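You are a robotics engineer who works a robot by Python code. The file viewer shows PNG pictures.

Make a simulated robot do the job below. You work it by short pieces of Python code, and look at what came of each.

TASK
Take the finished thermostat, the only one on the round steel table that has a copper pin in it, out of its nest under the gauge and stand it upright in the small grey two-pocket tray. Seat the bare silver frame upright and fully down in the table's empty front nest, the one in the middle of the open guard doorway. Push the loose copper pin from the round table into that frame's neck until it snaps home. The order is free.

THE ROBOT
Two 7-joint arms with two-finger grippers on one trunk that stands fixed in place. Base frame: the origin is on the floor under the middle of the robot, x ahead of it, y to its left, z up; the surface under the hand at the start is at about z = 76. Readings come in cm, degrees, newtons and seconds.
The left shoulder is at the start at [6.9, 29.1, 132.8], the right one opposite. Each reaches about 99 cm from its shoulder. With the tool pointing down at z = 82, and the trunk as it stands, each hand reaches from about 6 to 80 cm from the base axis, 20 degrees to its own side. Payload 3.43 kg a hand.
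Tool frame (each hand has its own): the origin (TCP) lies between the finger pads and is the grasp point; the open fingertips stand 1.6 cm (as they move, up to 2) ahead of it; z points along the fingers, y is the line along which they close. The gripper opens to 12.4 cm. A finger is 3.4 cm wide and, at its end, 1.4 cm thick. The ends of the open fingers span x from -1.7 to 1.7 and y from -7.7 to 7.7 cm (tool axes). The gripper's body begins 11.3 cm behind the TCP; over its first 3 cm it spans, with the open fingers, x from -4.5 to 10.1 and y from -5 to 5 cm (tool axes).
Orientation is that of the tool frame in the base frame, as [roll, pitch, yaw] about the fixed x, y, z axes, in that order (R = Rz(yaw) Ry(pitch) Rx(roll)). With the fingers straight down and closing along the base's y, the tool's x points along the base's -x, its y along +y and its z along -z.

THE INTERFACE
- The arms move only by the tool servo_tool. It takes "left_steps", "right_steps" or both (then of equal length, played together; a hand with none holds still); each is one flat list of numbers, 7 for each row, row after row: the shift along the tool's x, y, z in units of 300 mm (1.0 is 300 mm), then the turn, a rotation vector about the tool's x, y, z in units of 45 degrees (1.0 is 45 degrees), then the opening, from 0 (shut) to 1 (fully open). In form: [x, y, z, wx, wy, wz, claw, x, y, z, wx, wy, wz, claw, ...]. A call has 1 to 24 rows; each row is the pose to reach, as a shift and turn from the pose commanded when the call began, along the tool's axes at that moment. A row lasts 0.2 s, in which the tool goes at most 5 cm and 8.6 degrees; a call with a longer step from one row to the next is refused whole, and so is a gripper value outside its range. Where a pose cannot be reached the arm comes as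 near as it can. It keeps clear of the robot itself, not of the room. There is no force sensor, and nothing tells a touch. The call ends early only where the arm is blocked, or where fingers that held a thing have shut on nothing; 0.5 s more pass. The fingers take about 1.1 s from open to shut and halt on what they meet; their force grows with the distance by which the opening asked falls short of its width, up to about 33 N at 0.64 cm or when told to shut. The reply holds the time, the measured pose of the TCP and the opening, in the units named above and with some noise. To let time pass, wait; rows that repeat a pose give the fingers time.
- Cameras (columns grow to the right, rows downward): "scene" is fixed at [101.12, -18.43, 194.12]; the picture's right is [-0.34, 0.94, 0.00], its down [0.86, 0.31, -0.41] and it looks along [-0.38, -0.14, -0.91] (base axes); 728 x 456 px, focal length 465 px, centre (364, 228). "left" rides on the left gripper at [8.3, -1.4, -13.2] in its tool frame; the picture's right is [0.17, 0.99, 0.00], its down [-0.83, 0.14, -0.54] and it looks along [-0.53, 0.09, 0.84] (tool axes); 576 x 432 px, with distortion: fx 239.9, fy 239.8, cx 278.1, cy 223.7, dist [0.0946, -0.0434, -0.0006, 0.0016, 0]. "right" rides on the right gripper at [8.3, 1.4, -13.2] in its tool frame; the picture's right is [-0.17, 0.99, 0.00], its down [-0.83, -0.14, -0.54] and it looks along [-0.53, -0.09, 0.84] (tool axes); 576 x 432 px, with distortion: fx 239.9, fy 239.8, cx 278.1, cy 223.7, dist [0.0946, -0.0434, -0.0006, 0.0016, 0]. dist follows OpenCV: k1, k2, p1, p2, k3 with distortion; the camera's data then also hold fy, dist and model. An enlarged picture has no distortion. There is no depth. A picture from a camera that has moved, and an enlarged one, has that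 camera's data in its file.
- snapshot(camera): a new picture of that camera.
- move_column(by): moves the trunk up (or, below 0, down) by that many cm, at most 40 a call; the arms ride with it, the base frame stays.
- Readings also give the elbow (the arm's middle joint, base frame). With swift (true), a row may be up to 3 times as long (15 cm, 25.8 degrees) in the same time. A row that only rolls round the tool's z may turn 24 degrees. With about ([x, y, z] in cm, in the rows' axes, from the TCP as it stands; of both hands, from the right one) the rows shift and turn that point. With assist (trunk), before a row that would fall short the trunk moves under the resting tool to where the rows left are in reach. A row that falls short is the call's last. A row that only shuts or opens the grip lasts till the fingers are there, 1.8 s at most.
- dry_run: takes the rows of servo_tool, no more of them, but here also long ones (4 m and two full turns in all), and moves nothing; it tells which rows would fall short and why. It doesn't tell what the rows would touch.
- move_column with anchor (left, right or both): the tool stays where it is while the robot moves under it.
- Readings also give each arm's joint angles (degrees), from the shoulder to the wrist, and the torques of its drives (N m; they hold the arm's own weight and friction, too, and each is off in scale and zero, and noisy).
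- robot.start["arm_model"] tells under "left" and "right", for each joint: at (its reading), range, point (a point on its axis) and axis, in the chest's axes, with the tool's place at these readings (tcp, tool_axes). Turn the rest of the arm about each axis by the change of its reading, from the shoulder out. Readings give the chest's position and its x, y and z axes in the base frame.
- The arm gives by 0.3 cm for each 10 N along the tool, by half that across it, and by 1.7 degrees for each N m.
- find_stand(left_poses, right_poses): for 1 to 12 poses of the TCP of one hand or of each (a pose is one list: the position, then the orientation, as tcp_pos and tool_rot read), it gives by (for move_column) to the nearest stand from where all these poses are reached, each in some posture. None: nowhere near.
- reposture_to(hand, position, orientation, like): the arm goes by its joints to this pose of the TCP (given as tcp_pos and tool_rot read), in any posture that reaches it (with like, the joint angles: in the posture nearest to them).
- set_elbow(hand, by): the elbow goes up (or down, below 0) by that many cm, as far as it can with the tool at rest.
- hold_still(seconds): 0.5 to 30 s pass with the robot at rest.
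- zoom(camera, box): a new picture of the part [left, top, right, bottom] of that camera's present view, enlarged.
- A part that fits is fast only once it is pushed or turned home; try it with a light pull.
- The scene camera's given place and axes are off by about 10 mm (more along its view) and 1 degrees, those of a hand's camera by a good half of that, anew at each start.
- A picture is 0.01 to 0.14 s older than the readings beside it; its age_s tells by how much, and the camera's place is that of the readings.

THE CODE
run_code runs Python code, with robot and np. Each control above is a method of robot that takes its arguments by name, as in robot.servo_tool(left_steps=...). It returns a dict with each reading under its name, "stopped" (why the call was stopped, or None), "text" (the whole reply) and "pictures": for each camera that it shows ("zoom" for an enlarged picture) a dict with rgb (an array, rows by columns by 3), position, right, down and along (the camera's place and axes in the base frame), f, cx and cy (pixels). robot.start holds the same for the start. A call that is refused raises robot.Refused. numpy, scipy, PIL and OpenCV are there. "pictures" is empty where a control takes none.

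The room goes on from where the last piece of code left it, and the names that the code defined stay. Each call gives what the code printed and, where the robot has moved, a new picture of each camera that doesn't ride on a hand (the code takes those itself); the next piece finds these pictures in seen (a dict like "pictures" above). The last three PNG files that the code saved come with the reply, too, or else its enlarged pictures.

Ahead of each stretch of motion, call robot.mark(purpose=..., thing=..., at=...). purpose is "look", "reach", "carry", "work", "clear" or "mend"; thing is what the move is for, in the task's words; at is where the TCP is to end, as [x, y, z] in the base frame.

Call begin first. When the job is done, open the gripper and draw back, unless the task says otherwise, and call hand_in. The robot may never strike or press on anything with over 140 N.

Request:
begin()

```text
The code runs in /workdir/runs/start0.
time: 0.0
left_tcp_pos: [42.99, 6.58, 121.29]
left_tool_rot: [179.9, 0.0, -180.0]
left_width: 12.43
left_joint angles: [155.0, 12.9, -100.6, 112.7, -72.7, 35.6, -168.4]
left_joint torques: [20.99, 2.09, 6.81, -4.57, -0.07, 0.13, 0.09]
left_elbow: [36.2, 34.44, 157.01]
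right_tcp_pos: [40.82, -42.72, 131.42]
right_tool_rot: [-179.9, 0.0, 180.0]
right_width: 12.4
right_joint angles: [19.0, 140.5, 25.0, 115.0, -75.2, 50.5, 136.5]
right_joint torques: [11.12, 10.97, 6.83, -6.27, 0.01, 0.04, 0.02]
right_elbow: [12.97, -52.65, 163.05]
trunk travel left (down, up): [-48.2, 10.9]
chest position: [5.11, 0.11, 133.65]
chest axes: [[0.9087, -0.0002, -0.4174], [0.0002, 1.0, 0.0], [0.4174, -0.0001, 0.9087]]
at 0 s; pictures: scene
```

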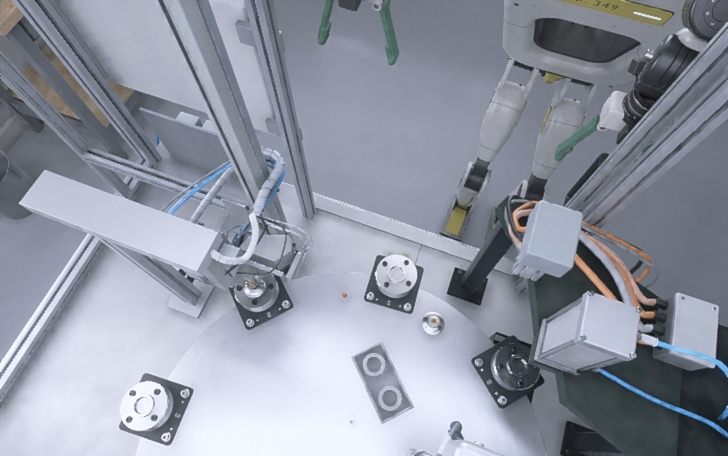

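```python
from PIL import Image
import json
print({k:(v if k not in('pictures','text') else None) for k,v in robot.start.items()})
def save(p,name,scale=1):
    im=Image.fromarray(p['rgb'])
    if scale!=1: im=im.resize((int(im.width*scale),int(im.height*scale)),Image.LANCZOS)
    im.save(name)
z=robot.zoom(camera='scene',box=[320,240,470,350]); print(z['text']); 
p=z['pictures']['zoom']; print({k:v for k,v in p.items() if k!='rgb'},p['rgb'].shape); save(p,'a.png')
l=robot.snapshot(camera='left'); save(l['pictures']['left'],'b.png',1.5)
r=robot.snapshot(camera='right'); save(r['pictures']['right'],'c.png',1.5)
print({k:v for k,v in l['pictures']['left'].items() if k!='rgb'})
```

```text
{'stopped': None, 'text': None, 'time': 0.0, 'left_tcp_pos': [42.99, 6.58, 121.29], 'left_tool_rot': [179.9, 0.0, -180.0], 'left_width': 12.43, 'left_joint angles': [155.0, 12.9, -100.6, 112.7, -72.7, 35.6, -168.4], 'left_joint torques': [20.99, 2.09, 6.81, -4.57, -0.07, 0.13, 0.09], 'left_elbow': [36.2, 34.44, 157.01], 'right_tcp_pos': [40.82, -42.72, 131.42], 'right_tool_rot': [-179.9, 0.0, 180.0], 'right_width': 12.4, 'right_joint angles': [19.0, 140.5, 25.0, 115.0, -75.2, 50.5, 136.5], 'right_joint torques': [11.12, 10.97, 6.83, -6.27, 0.01, 0.04, 0.02], 'right_elbow': [12.97, -52.65, 163.05], 'trunk travel left (down, up)': [-48.2, 10.9], 'chest position': [5.11, 0.11, 133.65], 'chest axes': [[0.9087, -0.0002, -0.4174], [0.0002, 1.0, 0.0], [0.4174, -0.0001, 0.9087]], 'pictures': None, 'arm_model': {'left': {'at': [154.99, 12.91, -100.62, 112.66, -72.71, 35.64, -168.42], 'range': [[-66.0, 170.0], [-23.0, 147.0], [-147.0, 147.0], [2.0, 144.0], [-84.0, 84.0], [-115.0, 115.0], [-172.0, 172.0]], 'point': [[2.0, 21.6, 0.0], [2.0, 29.1, 0.0], [6.76, 31.68, 10.2], [18.69, 34.62, 34.38], [22.46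, 7.42, 30.86], [29.35, 6.49, 26.85], [31.64, 6.49, 21.85]], 'axis': [[0.0, -1.0, 0.0], [-0.9062, 0.0, 0.4228], [-0.4121, -0.2234, -0.8833], [0.8733, 0.1796, -0.4529], [-0.4804, 0.1629, -0.8618], [0.1822, 0.9797, 0.0837], [-0.4173, 0.0, 0.9088]], 'slides': [False, False, False, False, False, False, False], 'tcp': [39.57, 6.49, 4.58], 'tool_axes': [[-0.9088, -0.0003, -0.4173], [-0.0003, 1.0, -0.0001], [0.4173, 0.0, -0.9088]]}, 'right': {'at': [19.05, 140.47, 25.0, 115.05, -75.16, 50.45, 136.48], 'range': [[-66.0, 170.0], [-23.0, 147.0], [-147.0, 147.0], [2.0, 144.0], [-84.0, 84.0], [-115.0, 115.0], [-172.0, 172.0]], 'point': [[2.0, -21.61, 0.0], [2.0, -29.1, 0.0], [-0.91, -36.44, 8.42], [-5.22, -52.54, 29.82], [17.18, -38.42, 37.9], [23.39, -42.68, 35.13], [25.69, -42.68, 30.13]], 'axis': [[0.0, -1.0, 0.0], [-0.9453, 0.0, -0.3263], [-0.2517, -0.6364, 0.7291], [-0.5877, 0.6991, 0.4073], [0.0975, -0.4386, 0.8934], [0.6259, 0.725, 0.2876], [0.4175, 0.0, -0.9087]], 'slides': [False, False, False, False, False, False, False], 'tcp': [33.62, -42.68, 12.87], 'tool_axes': [[-0.9087, 0.0001, -0.4175], [0.0001, 1.0, 0.0001], [0.4175, 0.0, -0.9087]]}}}
4.15 times; it has an f, cx and cy of its own
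{'position': array([101.12, -18.43, 194.12]), 'right': array([-0.3417,  0.9398,  0.    ]), 'down': array([ 0.8579,  0.3119, -0.4082]), 'along': array([-0.3837, -0.1395, -0.9129]), 'f': 1929.3, 'cx': 235.5, 'cy': -49.7, 'age_s': 0.056} (456, 728, 3)
{'position': array([ 34.65,   4.99, 134.49]), 'right': array([-1.662e-01,  9.861e-01,  1.000e-04]), 'down': array([0.8301, 0.1399, 0.5398]), 'along': array([ 0.5323,  0.0897, -0.8418]), 'f': 239.9, 'cx': 278.1, 'cy': 223.7, 'fy': 239.8, 'dist': array([ 0.0946, -0.0434, -0.0006,  0.0016,  0.    ]), 'model': 'radial', 'age_s': 0.022}
at 0 s; pictures: a.png, b.png, c.png
```

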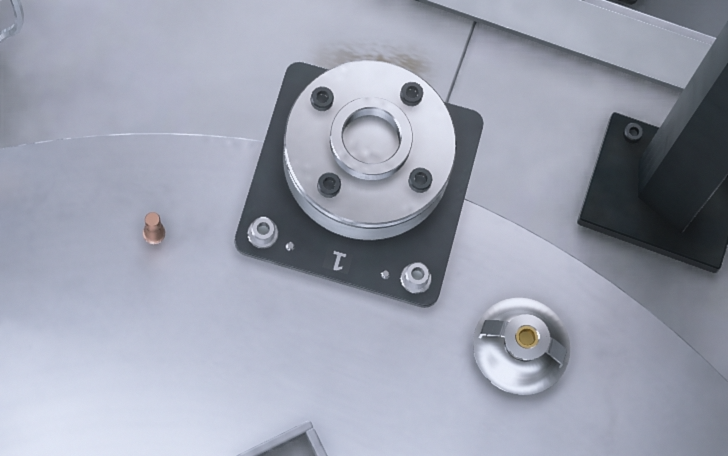

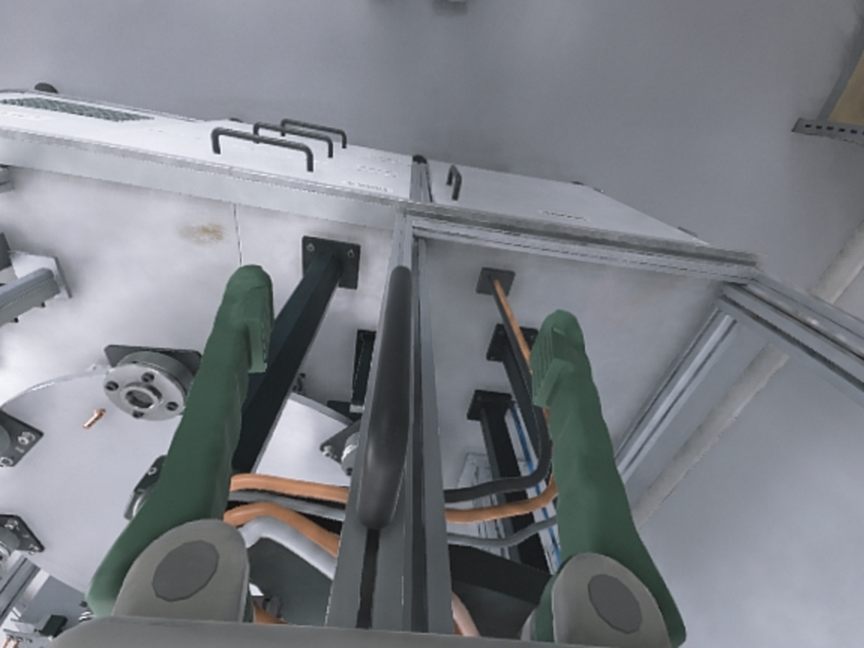

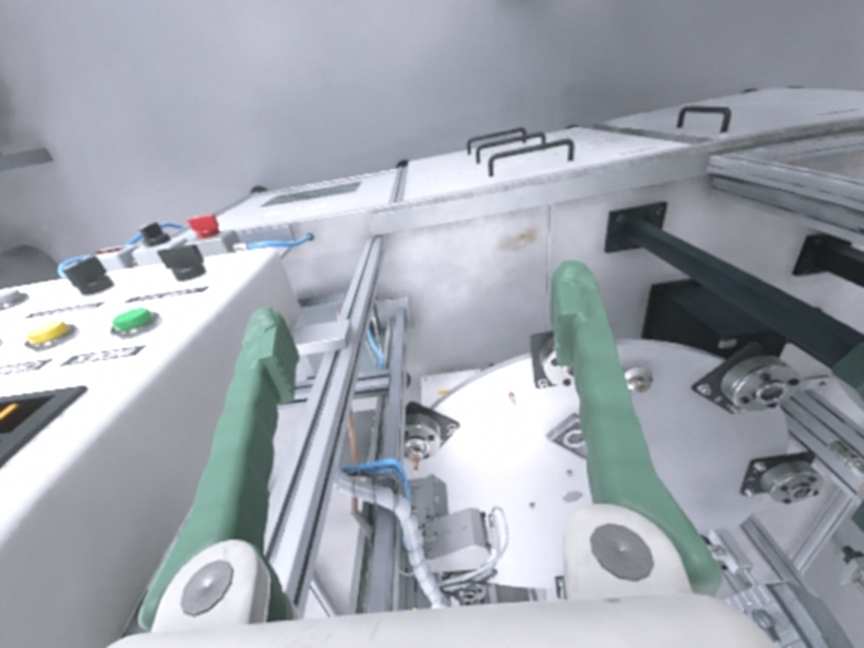

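```python
S0=robot.start['pictures']['scene']; L0=l['pictures']['left']; R0=r['pictures']['right']
save(S0,'a.png',2)
zg=robot.zoom(camera='scene',box=[190,215,340,345])['pictures']['zoom']; save(zg,'b.png',1.5)
zt=robot.zoom(camera='scene',box=[325,330,455,435])['pictures']['zoom']; save(zt,'c.png',1.5)
zn=p
for q in (zg,zt): print(q['f'],q['cx'],q['cy'],q['rgb'].shape)
```

```text
1632.5 711.3 45.6 (456, 728, 3)
2021.2 251.1 -443.0 (456, 728, 3)
at 0 s; pictures: a.png, b.png, c.png
```

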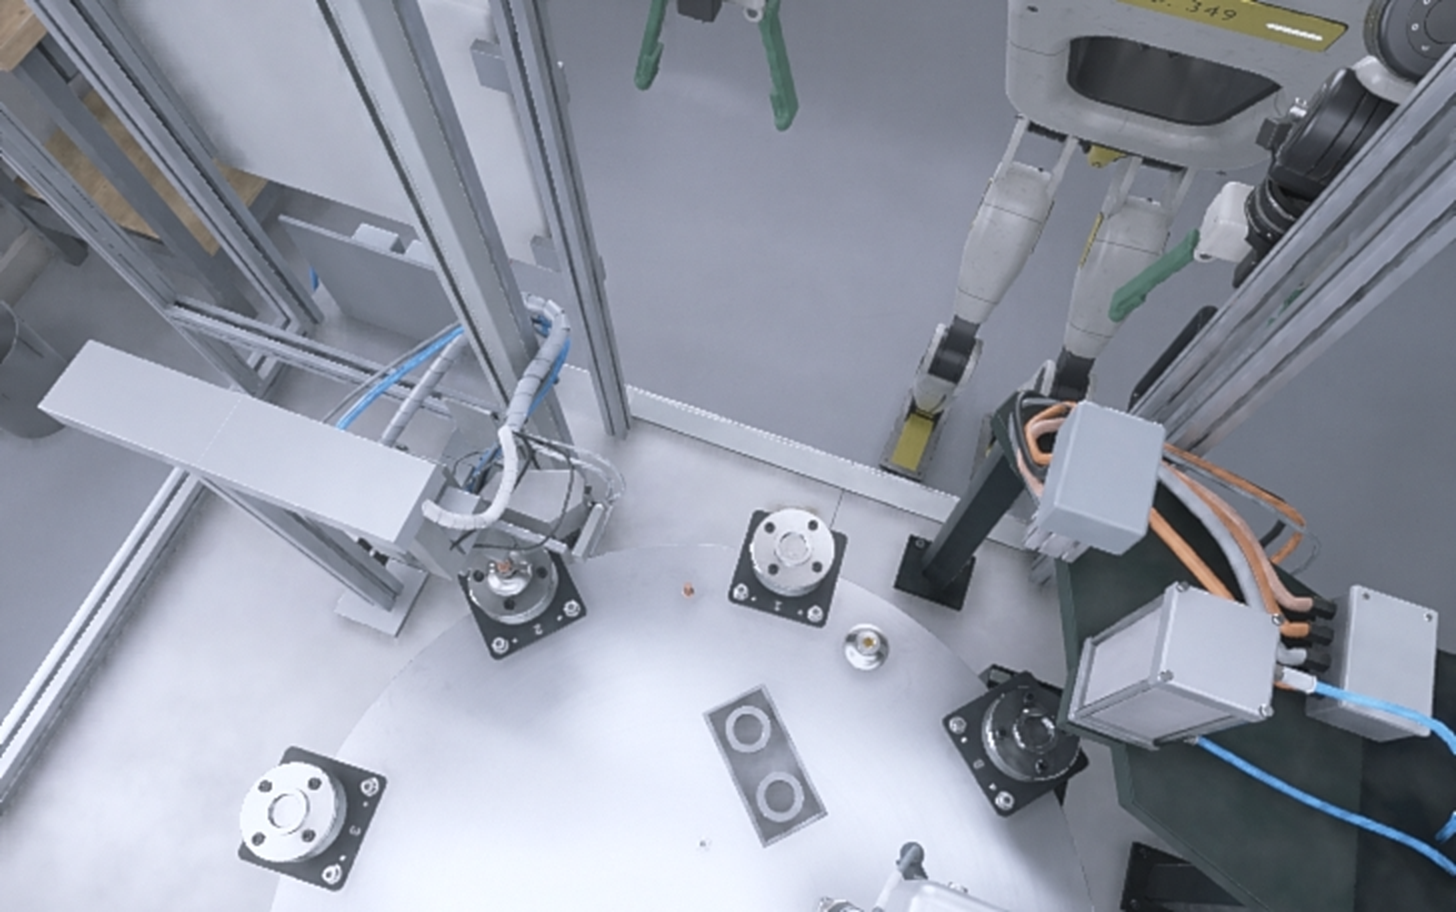

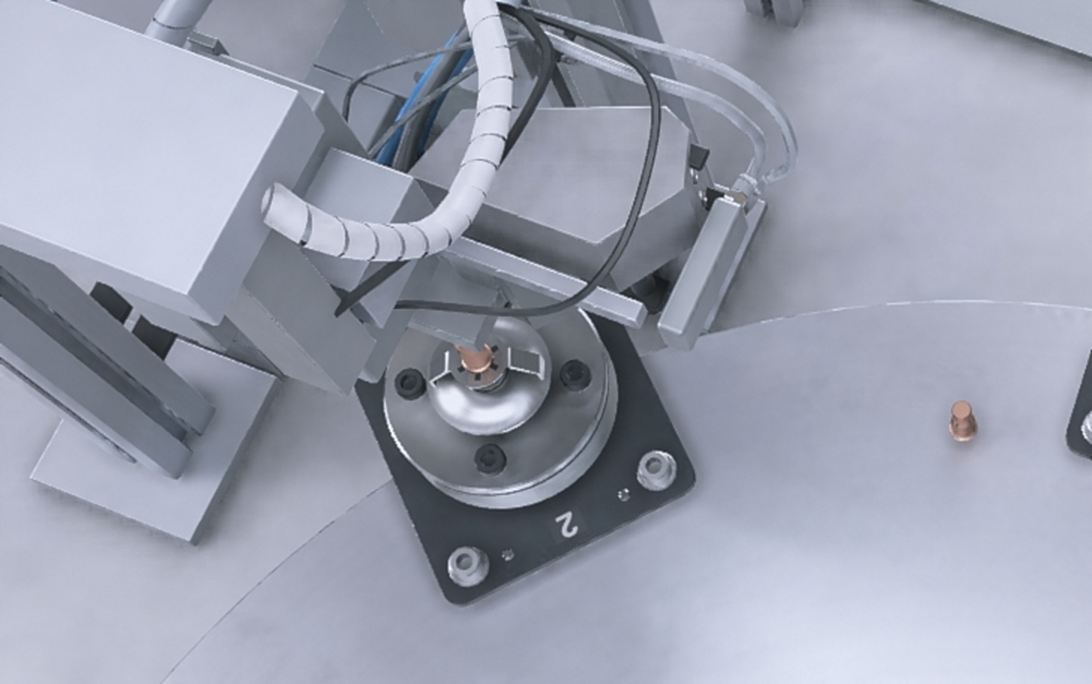

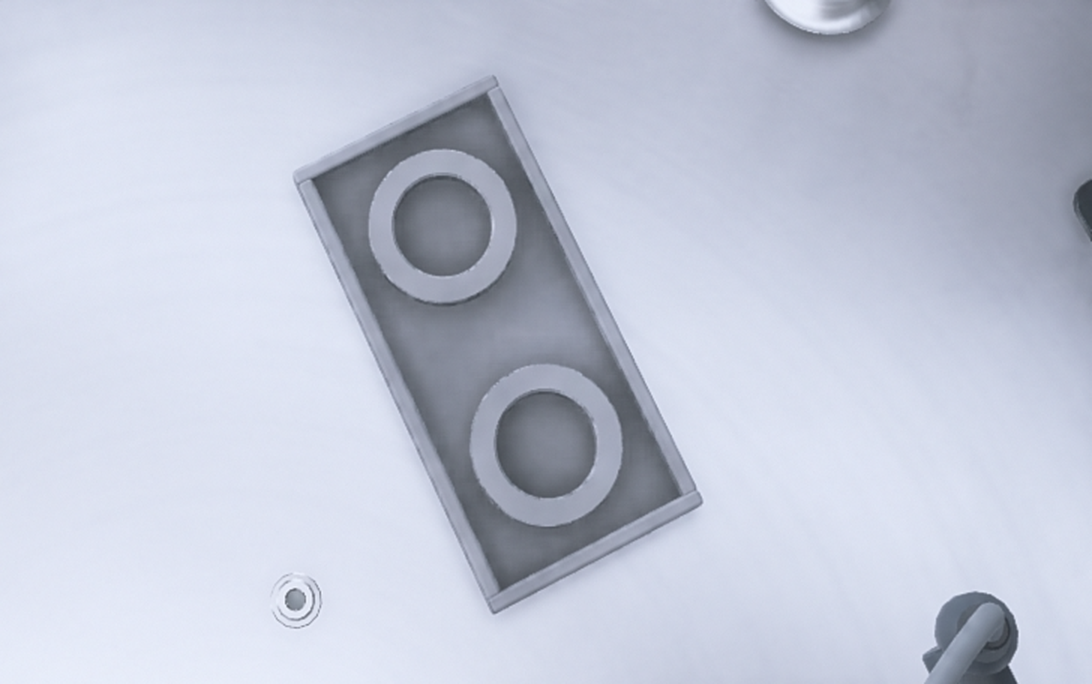

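```python
zr1=robot.zoom(camera='right',box=[240,240,360,330])['pictures']['zoom']; save(zr1,'a.png',1.5)
zr2=robot.zoom(camera='right',box=[330,205,450,305])['pictures']['zoom']; save(zr2,'b.png',1.5)
zl1=robot.zoom(camera='left',box=[0,220,160,350])['pictures']['zoom']; save(zl1,'c.png',1.5)
for q in (zr1,zr2,zl1): print({k:v for k,v in q.items() if k!='rgb'},q['rgb'].shape)
```

```text
{'position': array([ 32.5 , -41.49, 144.61]), 'right': array([ 0.165 ,  0.9863, -0.0011]), 'down': array([ 0.831 , -0.1384,  0.5388]), 'along': array([ 0.5312, -0.0898, -0.8425]), 'f': 1161.9, 'cx': 184.0, 'cy': -75.1, 'age_s': 0.04} (435, 576, 3)
{'position': array([ 32.5 , -41.49, 144.61]), 'right': array([ 0.165 ,  0.9863, -0.0011]), 'down': array([ 0.831 , -0.1384,  0.5388]), 'along': array([ 0.5312, -0.0898, -0.8425]), 'f': 1057.0, 'cx': -189.3, 'cy': 81.7, 'age_s': 0.04} (435, 576, 3)
{'position': array([ 34.65,   4.99, 134.49]), 'right': array([-1.662e-01,  9.861e-01,  1.000e-04]), 'down': array([0.8301, 0.1399, 0.5398]), 'along': array([ 0.5323,  0.0897, -0.8418]), 'f': 829.2, 'cx': 948.9, 'cy': 12.3, 'age_s': 0.022} (435, 576, 3)
at 0 s; pictures: a.png, b.png, c.png
```

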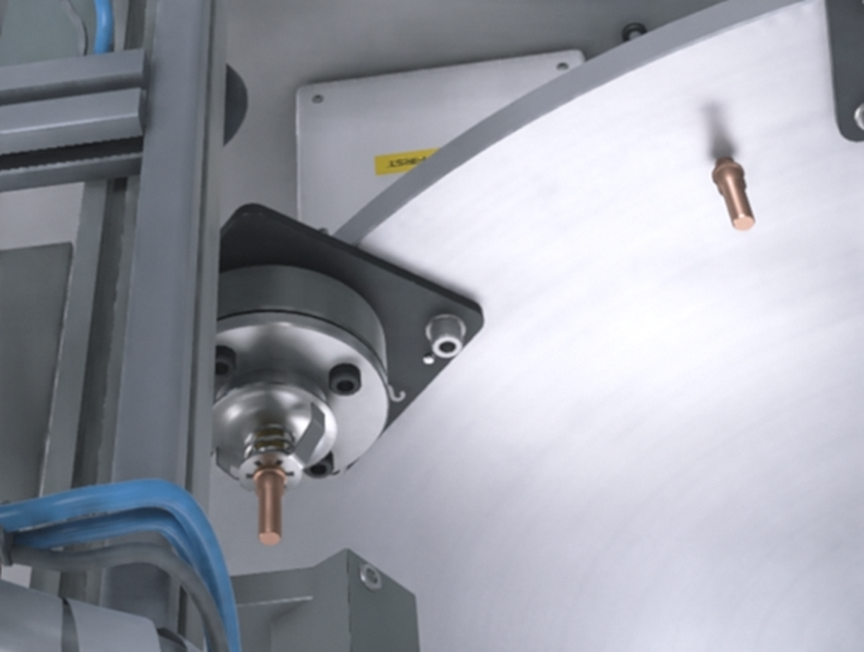

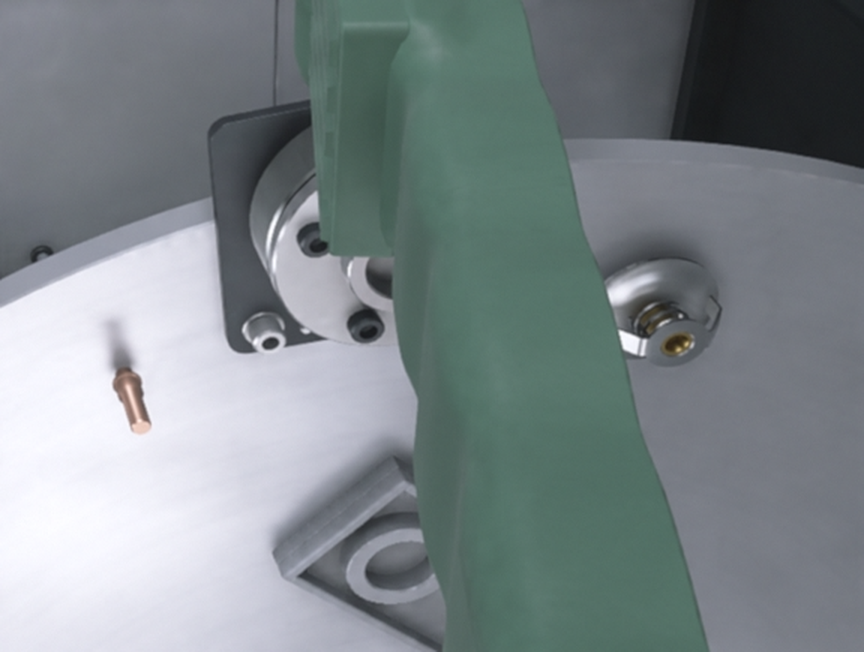

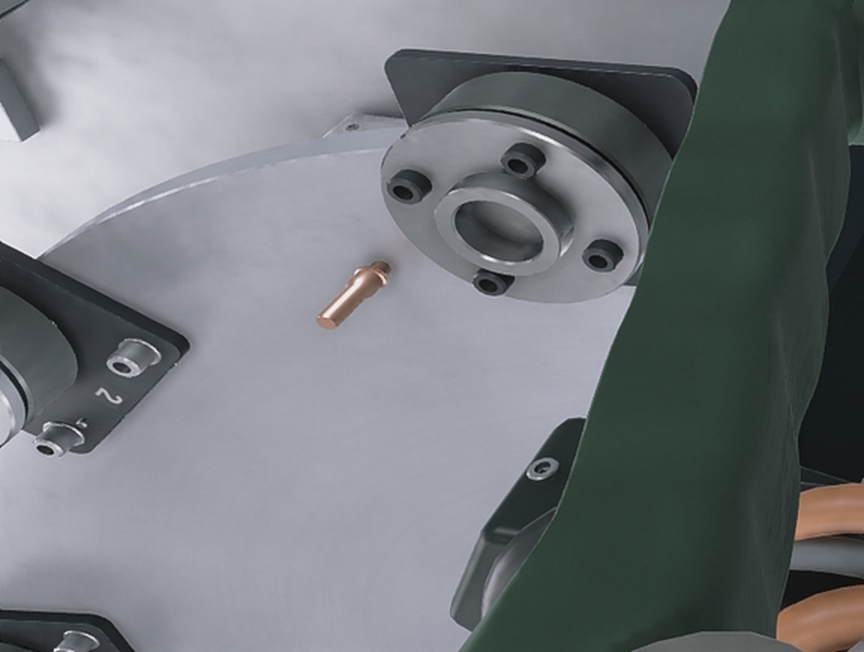

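```python
import cv2
from scipy.spatial.transform import Rotation as Rot
from scipy.optimize import least_squares
np.set_printoptions(precision=2,suppress=True,linewidth=150)
def camR(p): return np.stack([p['right'],p['down'],p['along']],1)
def nrm(p,uv):
    if 'dist' in p and p.get('dist') is not None:
        K=np.array([[p['f'],0,p['cx']],[0,p['fy'],p['cy']],[0,0,1]])
        x=cv2.undistortPoints(np.array([[uv]],float),K,np.array(p['dist']))[0,0]
    else: x=np.array([(uv[0]-p['cx'])/p['f'],(uv[1]-p['cy'])/p['f']])
    return x
def ray(p,uv):
    x=nrm(p,uv); d=camR(p)@np.array([x[0],x[1],1]); return np.array(p['position'],float),d/np.linalg.norm(d)
def onz(p,uv,z):
    o,d=ray(p,uv); return o+d*(z-o[2])/d[2]
def proj(p,X):
    c=camR(p).T@(np.array(X,float)-p['position'])
    if p.get('dist') is not None:
        K=np.array([[p['f'],0,p['cx']],[0,p['fy'],p['cy']],[0,0,1]])
        return cv2.projectPoints(c[None],np.zeros(3),np.zeros(3),K,np.array(p['dist']))[0][0,0]
    return np.array([p['cx']+p['f']*c[0]/c[2],p['cy']+p['f']*c[1]/c[2]])
def tri(obs):
    A=np.zeros((3,3));b=np.zeros(3);rs=[ray(p,uv) for p,uv in obs]
    for o,d in rs:
        M=np.eye(3)-np.outer(d,d);A+=M;b+=M@o
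    X=np.linalg.solve(A,b)
    return X,np.array([np.linalg.norm(np.cross(X-o,d)) for o,d in rs])
s=lambda u,v,k=1.5:(u/k,v/k)
OBS={
'pintop':[(zn,(152,218)),(zr1,s(743,222)),(zl1,s(326,322))],
'n1a':[(zn,(322,97)),(zr2,s(313,241)),(zl1,s(405,189))],
'n1b':[(zn,(412,92)),(zl1,s(521,163))],
'n1c':[(zn,(420,179)),(zl1,s(601,258))],
'n1d':[(zn,(329,184)),(zr2,s(365,327)),(zl1,s(489,285))],
'n1ring':[(zn,(371,136)),(zl1,s(498,231))],
'n2p1':[(zg,s(657,467)),(zr1,s(447,346)),(zl1,s(122,366))],
'n2p2':[(zg,s(467,563)),(zl1,s(46,447))],
'n1p1':[(zn,(262,229)),(zr2,s(269,342))],
'frametop':[(zn,(527,336)),(zr2,s(677,345))],
'n2s1':[(zg,s(575,374)),(zr1,s(346,381))],
'n2s2':[(zg,s(490,459)),(zr1,s(319,466))],
'tray1':[(zt,s(494,77)),(zr2,s(395,462))],
'tray2':[(zt,s(295,174)),(zr2,s(277,562))],
}
for k,o in OBS.items(): print(k,*tri(o))
print('pinbot',tri([(zr1,s(725,163)),(zl1,s(381,268))]))
print('pintop',tri([(zr1,s(743,222)),(zl1,s(326,322))]))
print('T neck',tri([(zg,s(479,366)),(zr1,s(270,470))]))
```

```text
pintop [ 77.24 -31.89  99.77] [0.45 0.62 0.64]
n1a [ 68.53 -25.97 100.73] [0.49 0.65 0.55]
n1b [ 66.57 -21.25 101.23] [0.23 0.23]
n1c [ 70.81 -19.44 101.16] [0.25 0.25]
n1d [ 72.78 -24.06 100.8 ] [0.42 0.62 0.59]
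n1ring [ 69.64 -22.47 101.56] [0.22 0.22]
n2p1 [ 83.25 -42.73  98.3 ] [0.47 0.71 0.68]
n2p2 [ 89.21 -47.47  98.77] [0.4 0.4]
n1p1 [ 75.08 -26.86  97.99] [0.39 0.39]
frametop [ 76.21 -12.56  99.66] [0.32 0.32]
n2s1 [ 81.08 -46.75 101.12] [0.38 0.38]
n2s2 [ 85.34 -48.39 101.24] [0.39 0.39]
tray1 [ 83.32 -21.35  97.09] [0.37 0.37]
tray2 [ 88.26 -26.14  97.35] [0.32 0.32]
pinbot (array([ 78.39, -32.23,  95.78]), array([0.32, 0.32]))
pintop (array([ 78.4 , -32.25,  98.87]), array([0.3, 0.3]))
T neck (array([ 82.54, -49.71, 103.45]), array([0.44, 0.44]))
at 0 s; pictures: none, as the robot has not moved
```

```python
zr3=robot.zoom(camera='right',box=[200,240,400,410])['pictures']['zoom']; save(zr3,'a.png',2)
zl2=robot.zoom(camera='left',box=[0,250,110,432])['pictures']['zoom']; save(zl2,'b.png',2)
zs2=robot.zoom(camera='scene',box=[150,130,350,330])['pictures']['zoom']; save(zs2,'c.png',2)
for uv in [(310,217),(315,195),(480,250),(545,280),(470,287),(190,300)]:
    print(uv,onz(S0,uv,76))
```

```text
(310, 217) [ 53.48 -51.9   76.  ]
(315, 195) [ 46.53 -53.25  76.  ]
(480, 250) [46.85 -4.56 76.  ]
(545, 280) [49.27 13.72 76.  ]
(470, 287) [57.92 -4.46 76.  ]
(190, 300) [ 86.21 -71.99  76.  ]
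at 0 s; pictures: a.png, b.png, c.png
```

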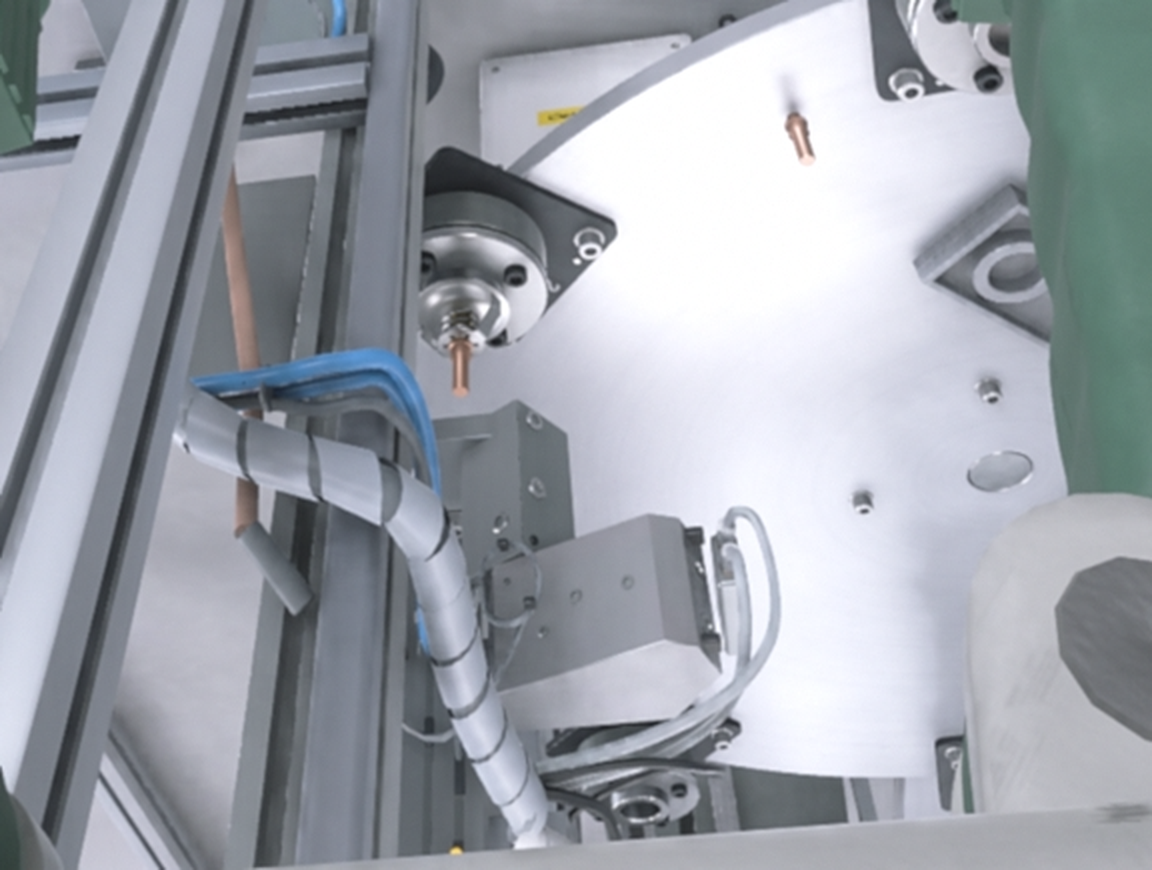

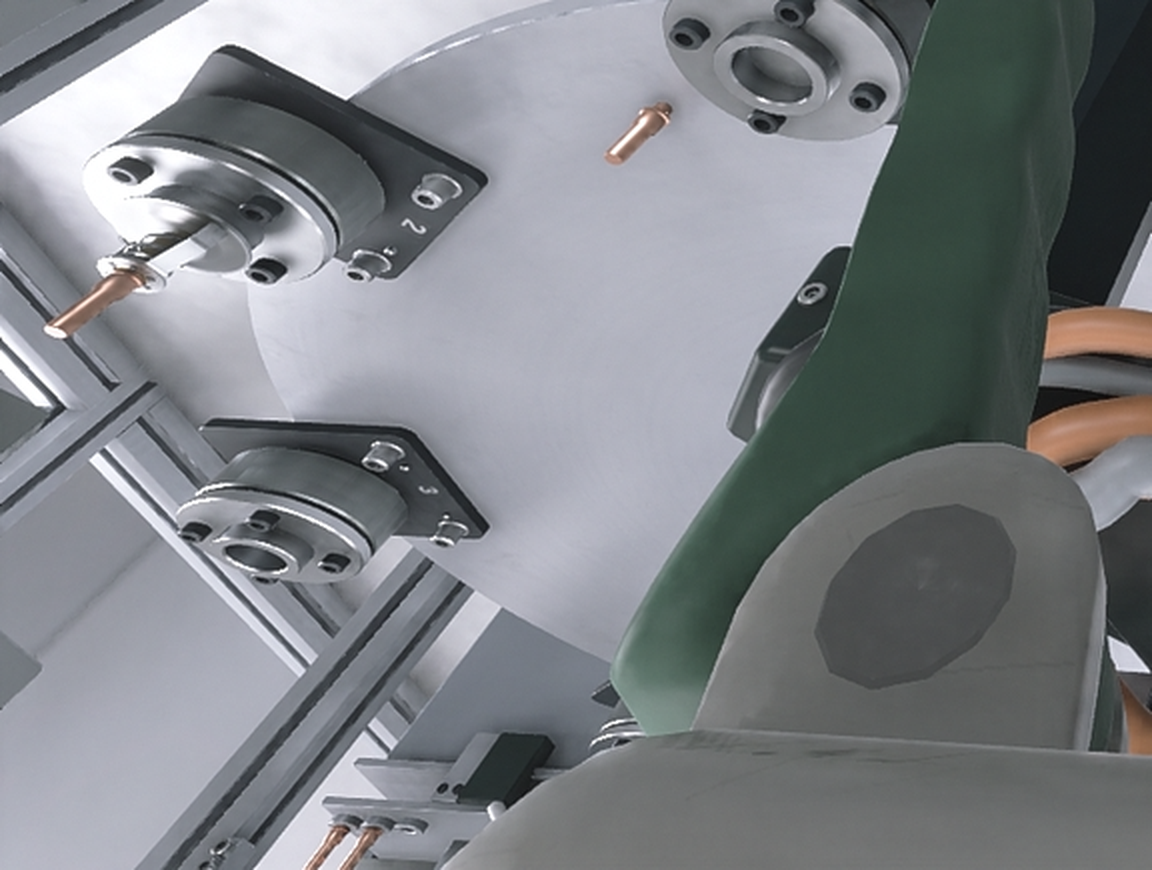

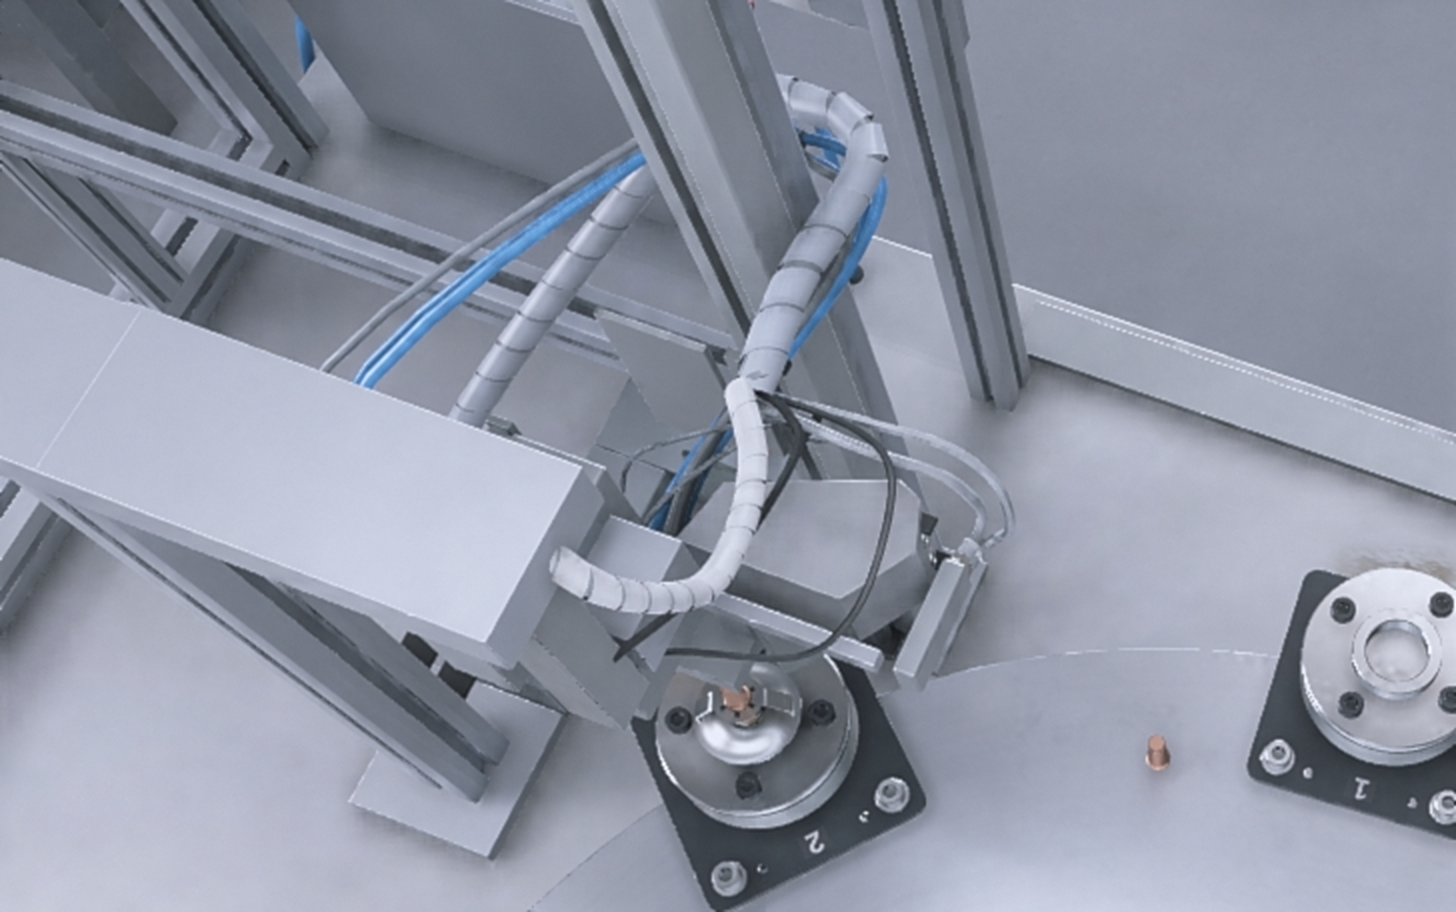

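```python
h=lambda u,v:(u/2,v/2)
for q in (S0,zn,zg,zt,zs2): q['cam']='scene'
for q in (R0,zr1,zr2,zr3): q['cam']='right'
for q in (L0,zl1,zl2): q['cam']='left'
z3=robot.zoom(camera='scene',box=[100,360,220,456])['pictures']['zoom']; z3['cam']='scene'; save(z3,'a.png',1.5)
z4=robot.zoom(camera='scene',box=[430,150,728,420])['pictures']['zoom']; z4['cam']='scene'; save(z4,'b.png',2)
zr4=robot.zoom(camera='right',box=[390,100,576,360])['pictures']['zoom']; zr4['cam']='right'; save(zr4,'c.png',2)
print('Tpin',tri([(zr1,s(270,538)),(zl2,h(57,331))]))
print(tri([(zg,s(668,107)),(zr3,h(664,640))]))
print(tri([(zg,s(691,137)),(zr3,h(700,650))]))
print(tri([(zg,s(688,180)),(zr3,h(722,680))]))
print(tri([(zg,s(575,374)),(zr1,s(346,381)),(zl2,h(255,211))]))
```

```text
Tpin (array([ 84.39, -50.35, 105.41]), array([0.31, 0.31]))
(array([ 76.32, -41.64, 121.59]), array([0.5, 0.5]))
(array([ 77.06, -40.5 , 121.64]), array([0.49, 0.49]))
(array([ 78.54, -39.91, 121.93]), array([0.48, 0.48]))
(array([ 81.44, -46.51, 101.12]), array([0.42, 0.64, 0.69]))
at 0 s; pictures: a.png, b.png, c.png
```

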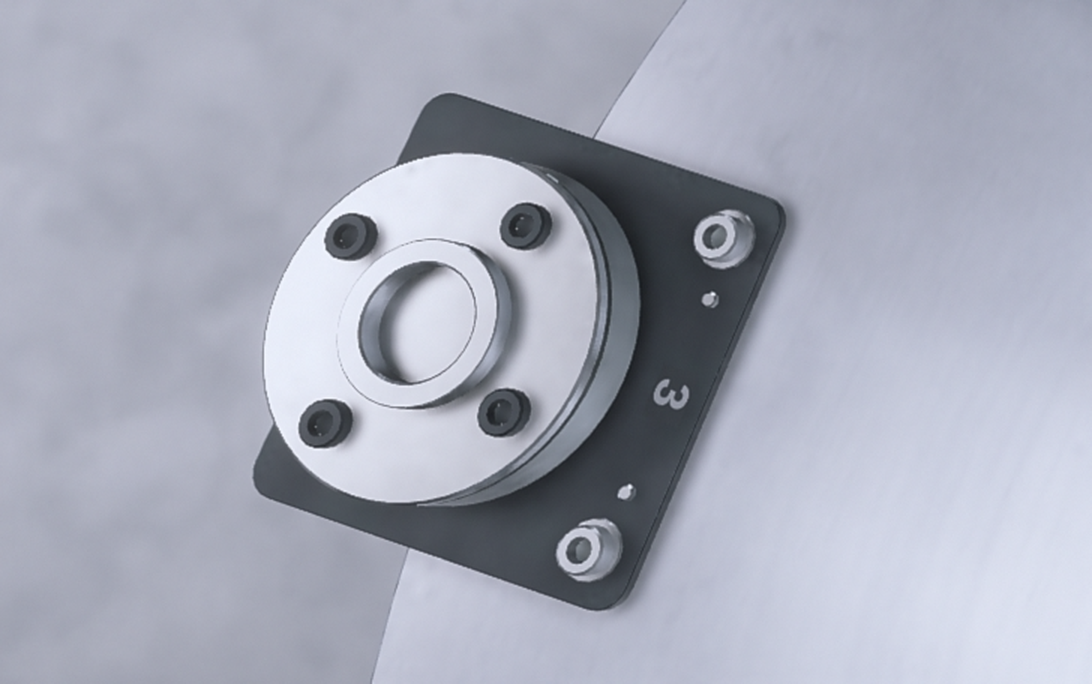

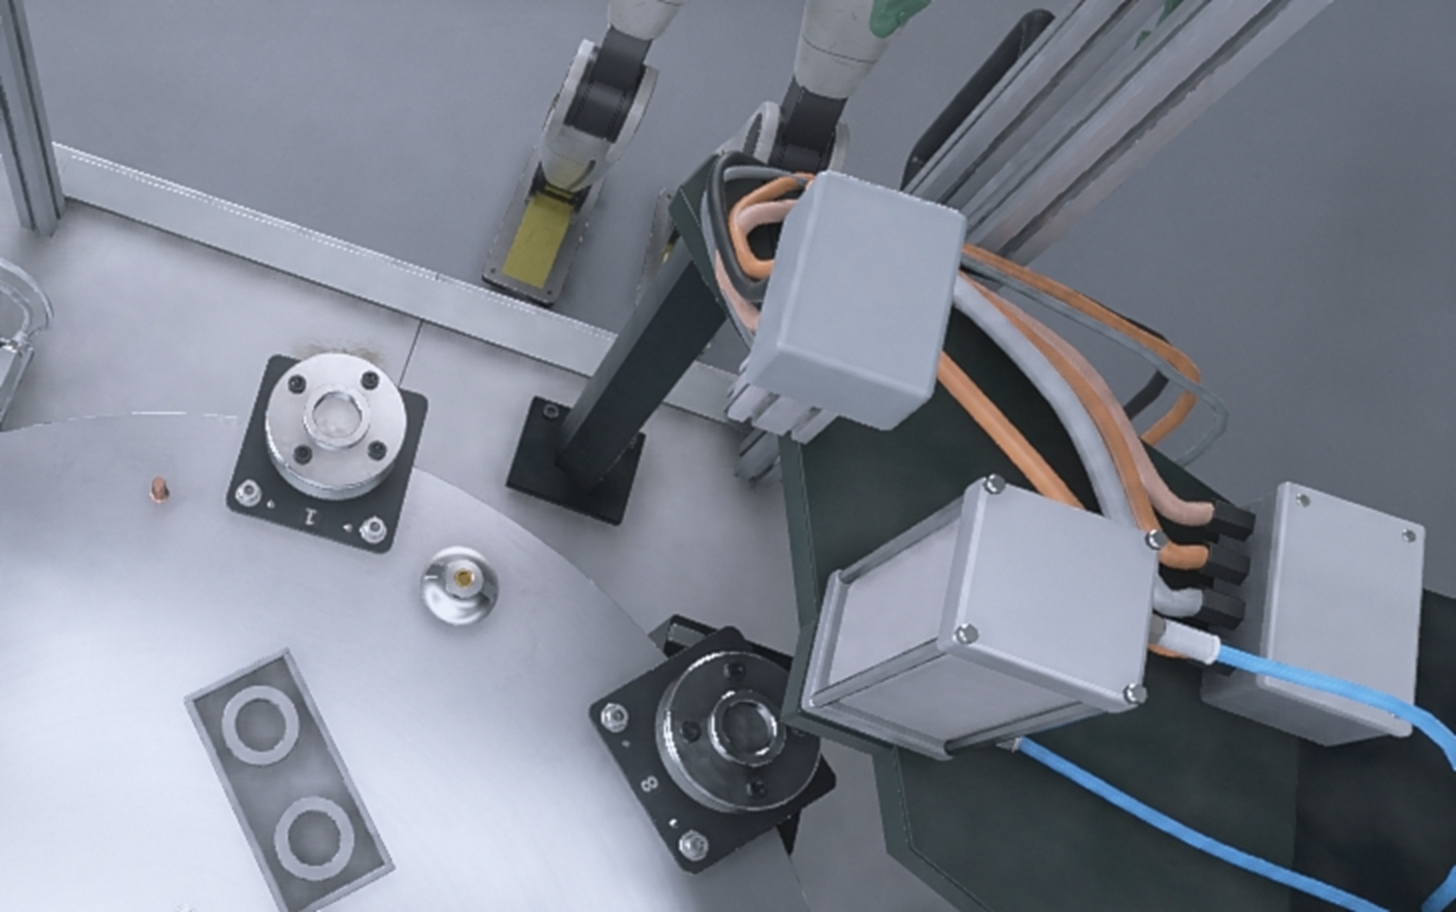

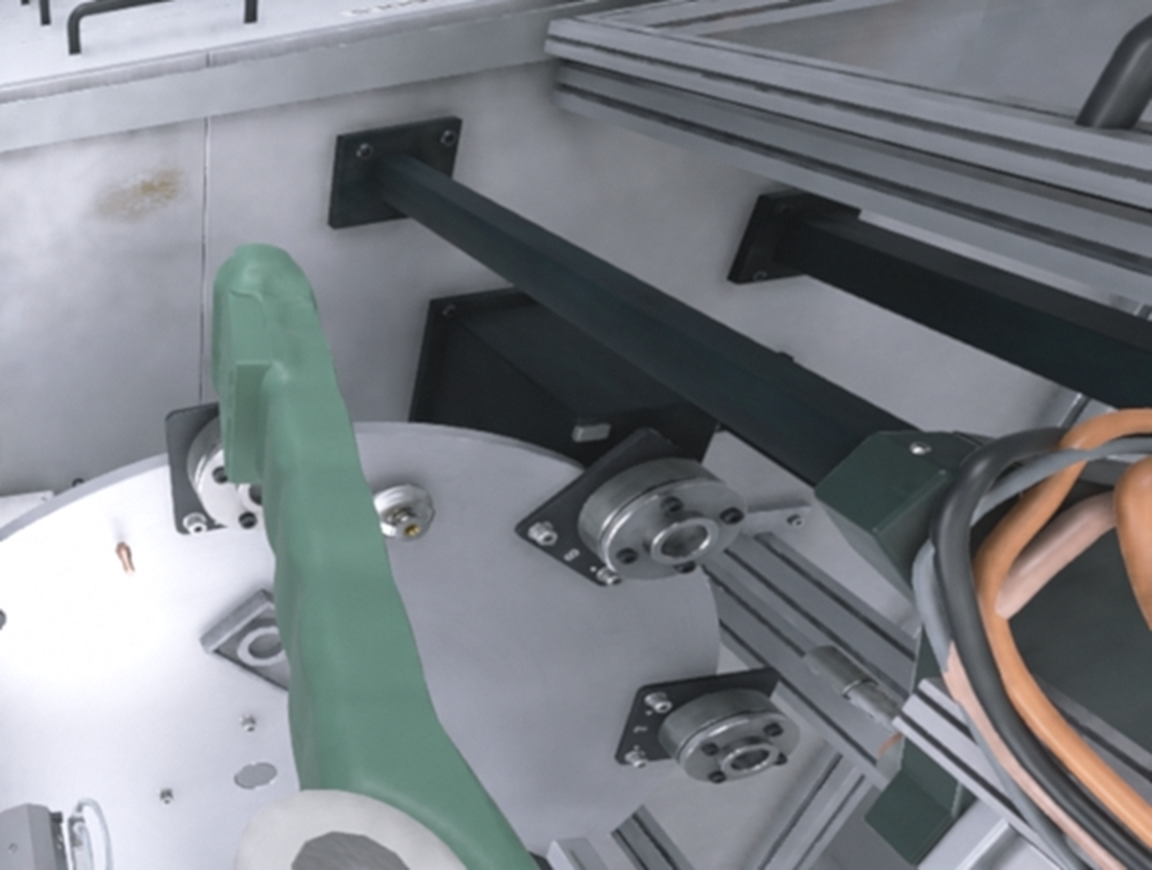

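```python
OBS.update({
'n3a':[(z3,s(347,237)),(zl2,h(193,533))],
'n3b':[(z3,s(523,226)),(zl2,h(260,522))],
'n3c':[(z3,s(500,413)),(zl2,h(331,564))],
'n3ring':[(z3,s(418,323)),(zl2,h(255,556))],
'n3p1':[(z3,s(716,238)),(zl2,h(377,463))],
'n3p2':[(z3,s(580,551)),(zl2,h(445,539))],
'n8a':[(z4,h(735,671)),(zr4,h(673,505))],
'n8b':[(z4,h(691,731)),(zr4,h(627,555))],
'n8ring':[(z4,h(747,726)),(zr4,h(686,541))],
'n8p1':[(z4,h(615,716)),(zr4,h(548,538))],
'n8p2':[(z4,h(694,846)),(zr4,h(613,579))],
'base1':[(z4,h(551,410)),(zr4,h(364,151)),(L0,s(311,248))],
'hex1':[(zg,s(668,107)),(zr3,h(664,640))],
'hex2':[(zg,s(691,137)),(zr3,h(700,650))],
'Tpin':[(zr1,s(270,538)),(zl2,h(57,331))],
'tscrew':[(zt,s(295,599)),(zr3,h(864,505))],
})
OBS['n2s1'].append((zl2,h(255,211))); OBS['n2s2'].append((zl2,h(263,272)))
print(tri(OBS['tscrew']),tri([(zt,s(295,599)),(zr3,h(990,394))]))
LEVEL=[['n1a','n1b','n1c','n1d','n2s1','n2s2','n3a','n3b','n3c','n8a','n8b'],['n1ring','n3ring','n8ring'],['n1p1','n2p1','n2p2','n3p1','n3p2','n8p1','n8p2']]
CAL={c:np.zeros(6) for c in('scene','left','right')}
def cor(p,cal=None):
    c=(cal or CAL)[p['cam']]; R=camR(p)
    U,_,Vt=np.linalg.svd(R); R=U@Vt
    R2=R@Rot.from_rotvec(np.radians(c[:3])).as_matrix()
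    q=dict(p); q['position']=np.array(p['position'])+R@c[3:]; q['right'],q['down'],q['along']=R2.T
    return q
def BA(verbose=True):
    names=list(OBS); X0=np.array([tri([(cor(p),uv) for p,uv in OBS[n]])[0] for n in names])
    cams=['scene','left','right']
    sig={'scene':np.array([.7,.7,.7,.7,.7,1.5]),'left':np.array([.45]*3+[.4,.4,.6]),'right':np.array([.45]*3+[.4,.4,.6])}
    rows=[]
    for i,n in enumerate(names):
        for p,uv in OBS[n]:
            R=camR(p);U,_,Vt=np.linalg.svd(R)
            rows.append((i,cams.index(p['cam']),U@Vt,np.array(p['position']),nrm(p,uv),np.hypot(0.8/p['f'],0.0003 if p['cam']=='scene' else 0.0012)))
    I=np.array([r[0] for r in rows]);C=np.array([r[1] for r in rows]);Rs=np.array([r[2] for r in rows]);Ps=np.array([r[3] for r in rows]);N=np.array([r[4] for r in rows]);SG=np.array([r[5] for r in rows])
    def f(v):
        c=v[:18].reshape(3,6);X=v[18:].reshape(-1,3)
        dR=Rot.from_rotvec(np.radians(c[:,:3])).as_matrix()
        y=np.einsum('nji,nj->ni',Rs,X[I]-Ps)-c[C,3:]
        y=np.einsum('nji,nj->ni',dR[C],y)
        r=[((y[:,:2]/y[:,2:]-N)/SG[:,None]).ravel()]
        r+= [c[k]/sig[cams[k]] for k in range(3)]
        for g in LEVEL:
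            z=X[[names.index(n) for n in g],2]; r.append((z-z.mean())/0.03)
        return np.concatenate(r)
    res=least_squares(f,np.concatenate([CAL[c] for c in cams]+[X0.ravel()]),loss='soft_l1',f_scale=2)
    cov=np.linalg.inv(res.jac.T@res.jac); sd=np.sqrt(np.diag(cov))
    for k,c in enumerate(cams): CAL[c]=res.x[6*k:6*k+6]; print(c,CAL[c],sd[6*k:6*k+6])
    P={n:res.x[18+3*i:21+3*i] for i,n in enumerate(names)}
    rr=np.linalg.norm(f(res.x)[:2*len(I)].reshape(-1,2),axis=1)
    if verbose:
        for i,n in enumerate(names): print(n,P[n],sd[18+3*i:21+3*i],rr[I==i].round(1))
    return P
P=BA()
```

```text
(array([100.49, -25.95, 102.22]), array([4.63, 4.63])) (array([ 99.68, -21.78,  97.3 ]), array([0.25, 0.25]))
scene [-0.22  0.03 -0.82 -0.58  0.04 -1.42] [0.34 0.25 0.26 0.51 0.56 0.9 ]
left [ 0.01  0.04  0.22 -0.16 -0.3  -0.03] [0.18 0.22 0.26 0.38 0.34 0.44]
right [ 0.11  0.2   0.16  0.4   0.07 -0.06] [0.26 0.23 0.24 0.4  0.33 0.43]
pintop [ 77.53 -31.89  99.41] [0.58 0.4  0.6 ] [0.7 0.5 0.6]
n1a [ 68.64 -25.92 100.55] [0.5  0.36 0.59] [0.3 0.9 0.4]
n1b [ 66.72 -21.6  100.55] [0.49 0.35 0.59] [0.3 0.4]
n1c [ 71.02 -19.72 100.55] [0.52 0.35 0.59] [0.2 0.4]
n1d [ 72.94 -24.   100.56] [0.53 0.36 0.59] [0.3 0.7 1.2]
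n1ring [ 69.85 -22.81 100.94] [0.51 0.36 0.59] [0.4 0.7]
n2p1 [ 83.76 -42.84  97.74] [0.65 0.48 0.62] [1.  0.5 0.9]
n2p2 [ 90.01 -48.28  97.73] [0.71 0.54 0.62] [0.7 0.8]
n1p1 [ 75.6  -26.57  97.73] [0.56 0.38 0.62] [0.3 0.5]
frametop [ 76.55 -12.16  99.62] [0.56 0.36 0.61] [0.1 0.1]
n2s1 [ 81.98 -46.73 100.55] [0.63 0.5  0.59] [0.4 1.2 0.4]
n2s2 [ 86.34 -48.36 100.55] [0.67 0.53 0.59] [0.5 0.6 0.5]
tray1 [ 83.88 -20.91  96.82] [0.63 0.38 0.64] [0.3 0.5]
tray2 [ 88.98 -25.75  96.98] [0.68 0.4  0.64] [0.2 0.4]
n3a [110.77 -62.39 100.55] [0.94 0.7  0.59] [0.3 0.6]
n3b [108.84 -58.12 100.56] [0.91 0.66 0.59] [0.1 0.5]
n3c [113.13 -56.25 100.55] [0.95 0.65 0.59] [0.1 0.3]
n3ring [111.92 -59.29 100.96] [0.94 0.68 0.59] [0.2 0.4]
n3p1 [107.43 -54.12  97.73] [0.89 0.62 0.62] [0.2 0.4]
n3p2 [115.69 -53.56  97.72] [0.98 0.64 0.62] [0.2 1. ]
n8a [ 76.38   4.48 100.55] [0.56 0.43 0.59] [0.2 0.3]
n8b [ 80.7    2.82 100.55] [0.59 0.43 0.59] [0.4 0.7]
n8ring [ 79.35   5.82 100.96] [0.58 0.45 0.59] [0.7 1.2]
n8p1 [80.83 -0.94 97.73] [0.6  0.42 0.62] [0.7 1.1]
n8p2 [86.32  5.24 97.72] [0.65 0.47 0.62] [0.4 0.9]
base1 [56.04 -8.34 78.68] [0.47 0.37 0.89] [0.7 0.7 0.6]
hex1 [ 77.07 -41.64 121.43] [0.54 0.44 0.44] [0.1 0.1]
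hex2 [ 77.79 -40.48 121.49] [0.54 0.43 0.44] [0.1 0.1]
Tpin [ 83.39 -49.7  105.81] [0.66 0.53 0.55] [0.1 0.1]
tscrew [100.65 -21.1  103.71] [0.77 0.42 0.6 ] [ 0.9 77.8]
at 0 s; pictures: none, as the robot has not moved
```

```python
OBS['tscrew']=[(zt,s(295,599)),(zr3,h(990,394))]
P=BA(False)
def zoomat(cam,X,w,base=None):
    if base is None:
        base=robot.snapshot(camera=cam)['pictures'][cam]; base['cam']=cam
    u,v=proj(cor(base),X); H,W=base['rgb'].shape[:2]; hh=w*H/W
    l_=np.clip(u-w/2,0,W-w); t_=np.clip(v-hh/2,0,H-hh)
    z=robot.zoom(camera=cam,box=[float(l_),float(t_),float(l_+w),float(t_+hh)])['pictures']['zoom']; z['cam']=cam
    return z
def tile(ps,name,scale=1,cols=2):
    ims=[Image.fromarray(p['rgb'] if isinstance(p,dict) else p) for p in ps]
    ims=[im.resize((int(im.width*scale),int(im.height*scale)),Image.LANCZOS) for im in ims]
    W=max(i.width for i in ims);H=max(i.height for i in ims)
    out=Image.new('RGB',(W*cols,H*((len(ims)+cols-1)//cols)))
    for k,im in enumerate(ims): out.paste(im,((k%cols)*W,(k//cols)*H))
    out.save(name)
def crop(p,X,half,scale):
    u,v=proj(cor(p),X); l_=int(round(u-half));t_=int(round(v-half))
    im=Image.fromarray(p['rgb']).crop((l_,t_,l_+2*half,t_+2*half)).resize((int(2*half*scale),)*2,Image.BICUBIC)
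    q=dict(p); q['rgb']=np.array(im); q['f']=p['f']*scale; q['cx']=(p['cx']-l_)*scale; q['cy']=(p['cy']-t_)*scale
    return q
Tc=[83.4,-49.7,102.5]; Fc=[76.55,-12.16,98]; Pc=[77.5,-31.9,97.8]
zTl=zoomat('left',Tc,90,L0); zTr=zoomat('right',Tc,90,R0); zTs=zoomat('scene',Tc,110,S0)
zFr=zoomat('right',Fc,90,R0); zFs=zoomat('scene',Fc,110,S0)
zPl=zoomat('left',Pc,90,L0); zPr=zoomat('right',Pc,90,R0); zPs=zoomat('scene',Pc,110,S0)
cTl=crop(zTl,Tc,90,4);cTr=crop(zTr,Tc,90,4);cTs=crop(zTs,Tc,90,4);cFr=crop(zFr,Fc,90,4);cFs=crop(zFs,Fc,90,4)
cPl=crop(zPl,Pc,45,8);cPr=crop(zPr,Pc,45,8);cPs=crop(zPs,Pc,45,8)
tile([cTl,cTr],'a.png');tile([cTs,cFs],'b.png');tile([cFr,cPl,cPr,cPs],'c.png')
```

```text
scene [-0.22 -0.16 -0.82 -0.43  0.13 -1.64] [0.34 0.24 0.26 0.49 0.56 0.91]
left [ 0.01  0.04  0.18 -0.22 -0.29 -0.01] [0.18 0.22 0.26 0.38 0.34 0.44]
right [ 0.05  0.06  0.21  0.39  0.05 -0.11] [0.26 0.22 0.24 0.4  0.33 0.43]
at 0 s; pictures: a.png, b.png, c.png
```

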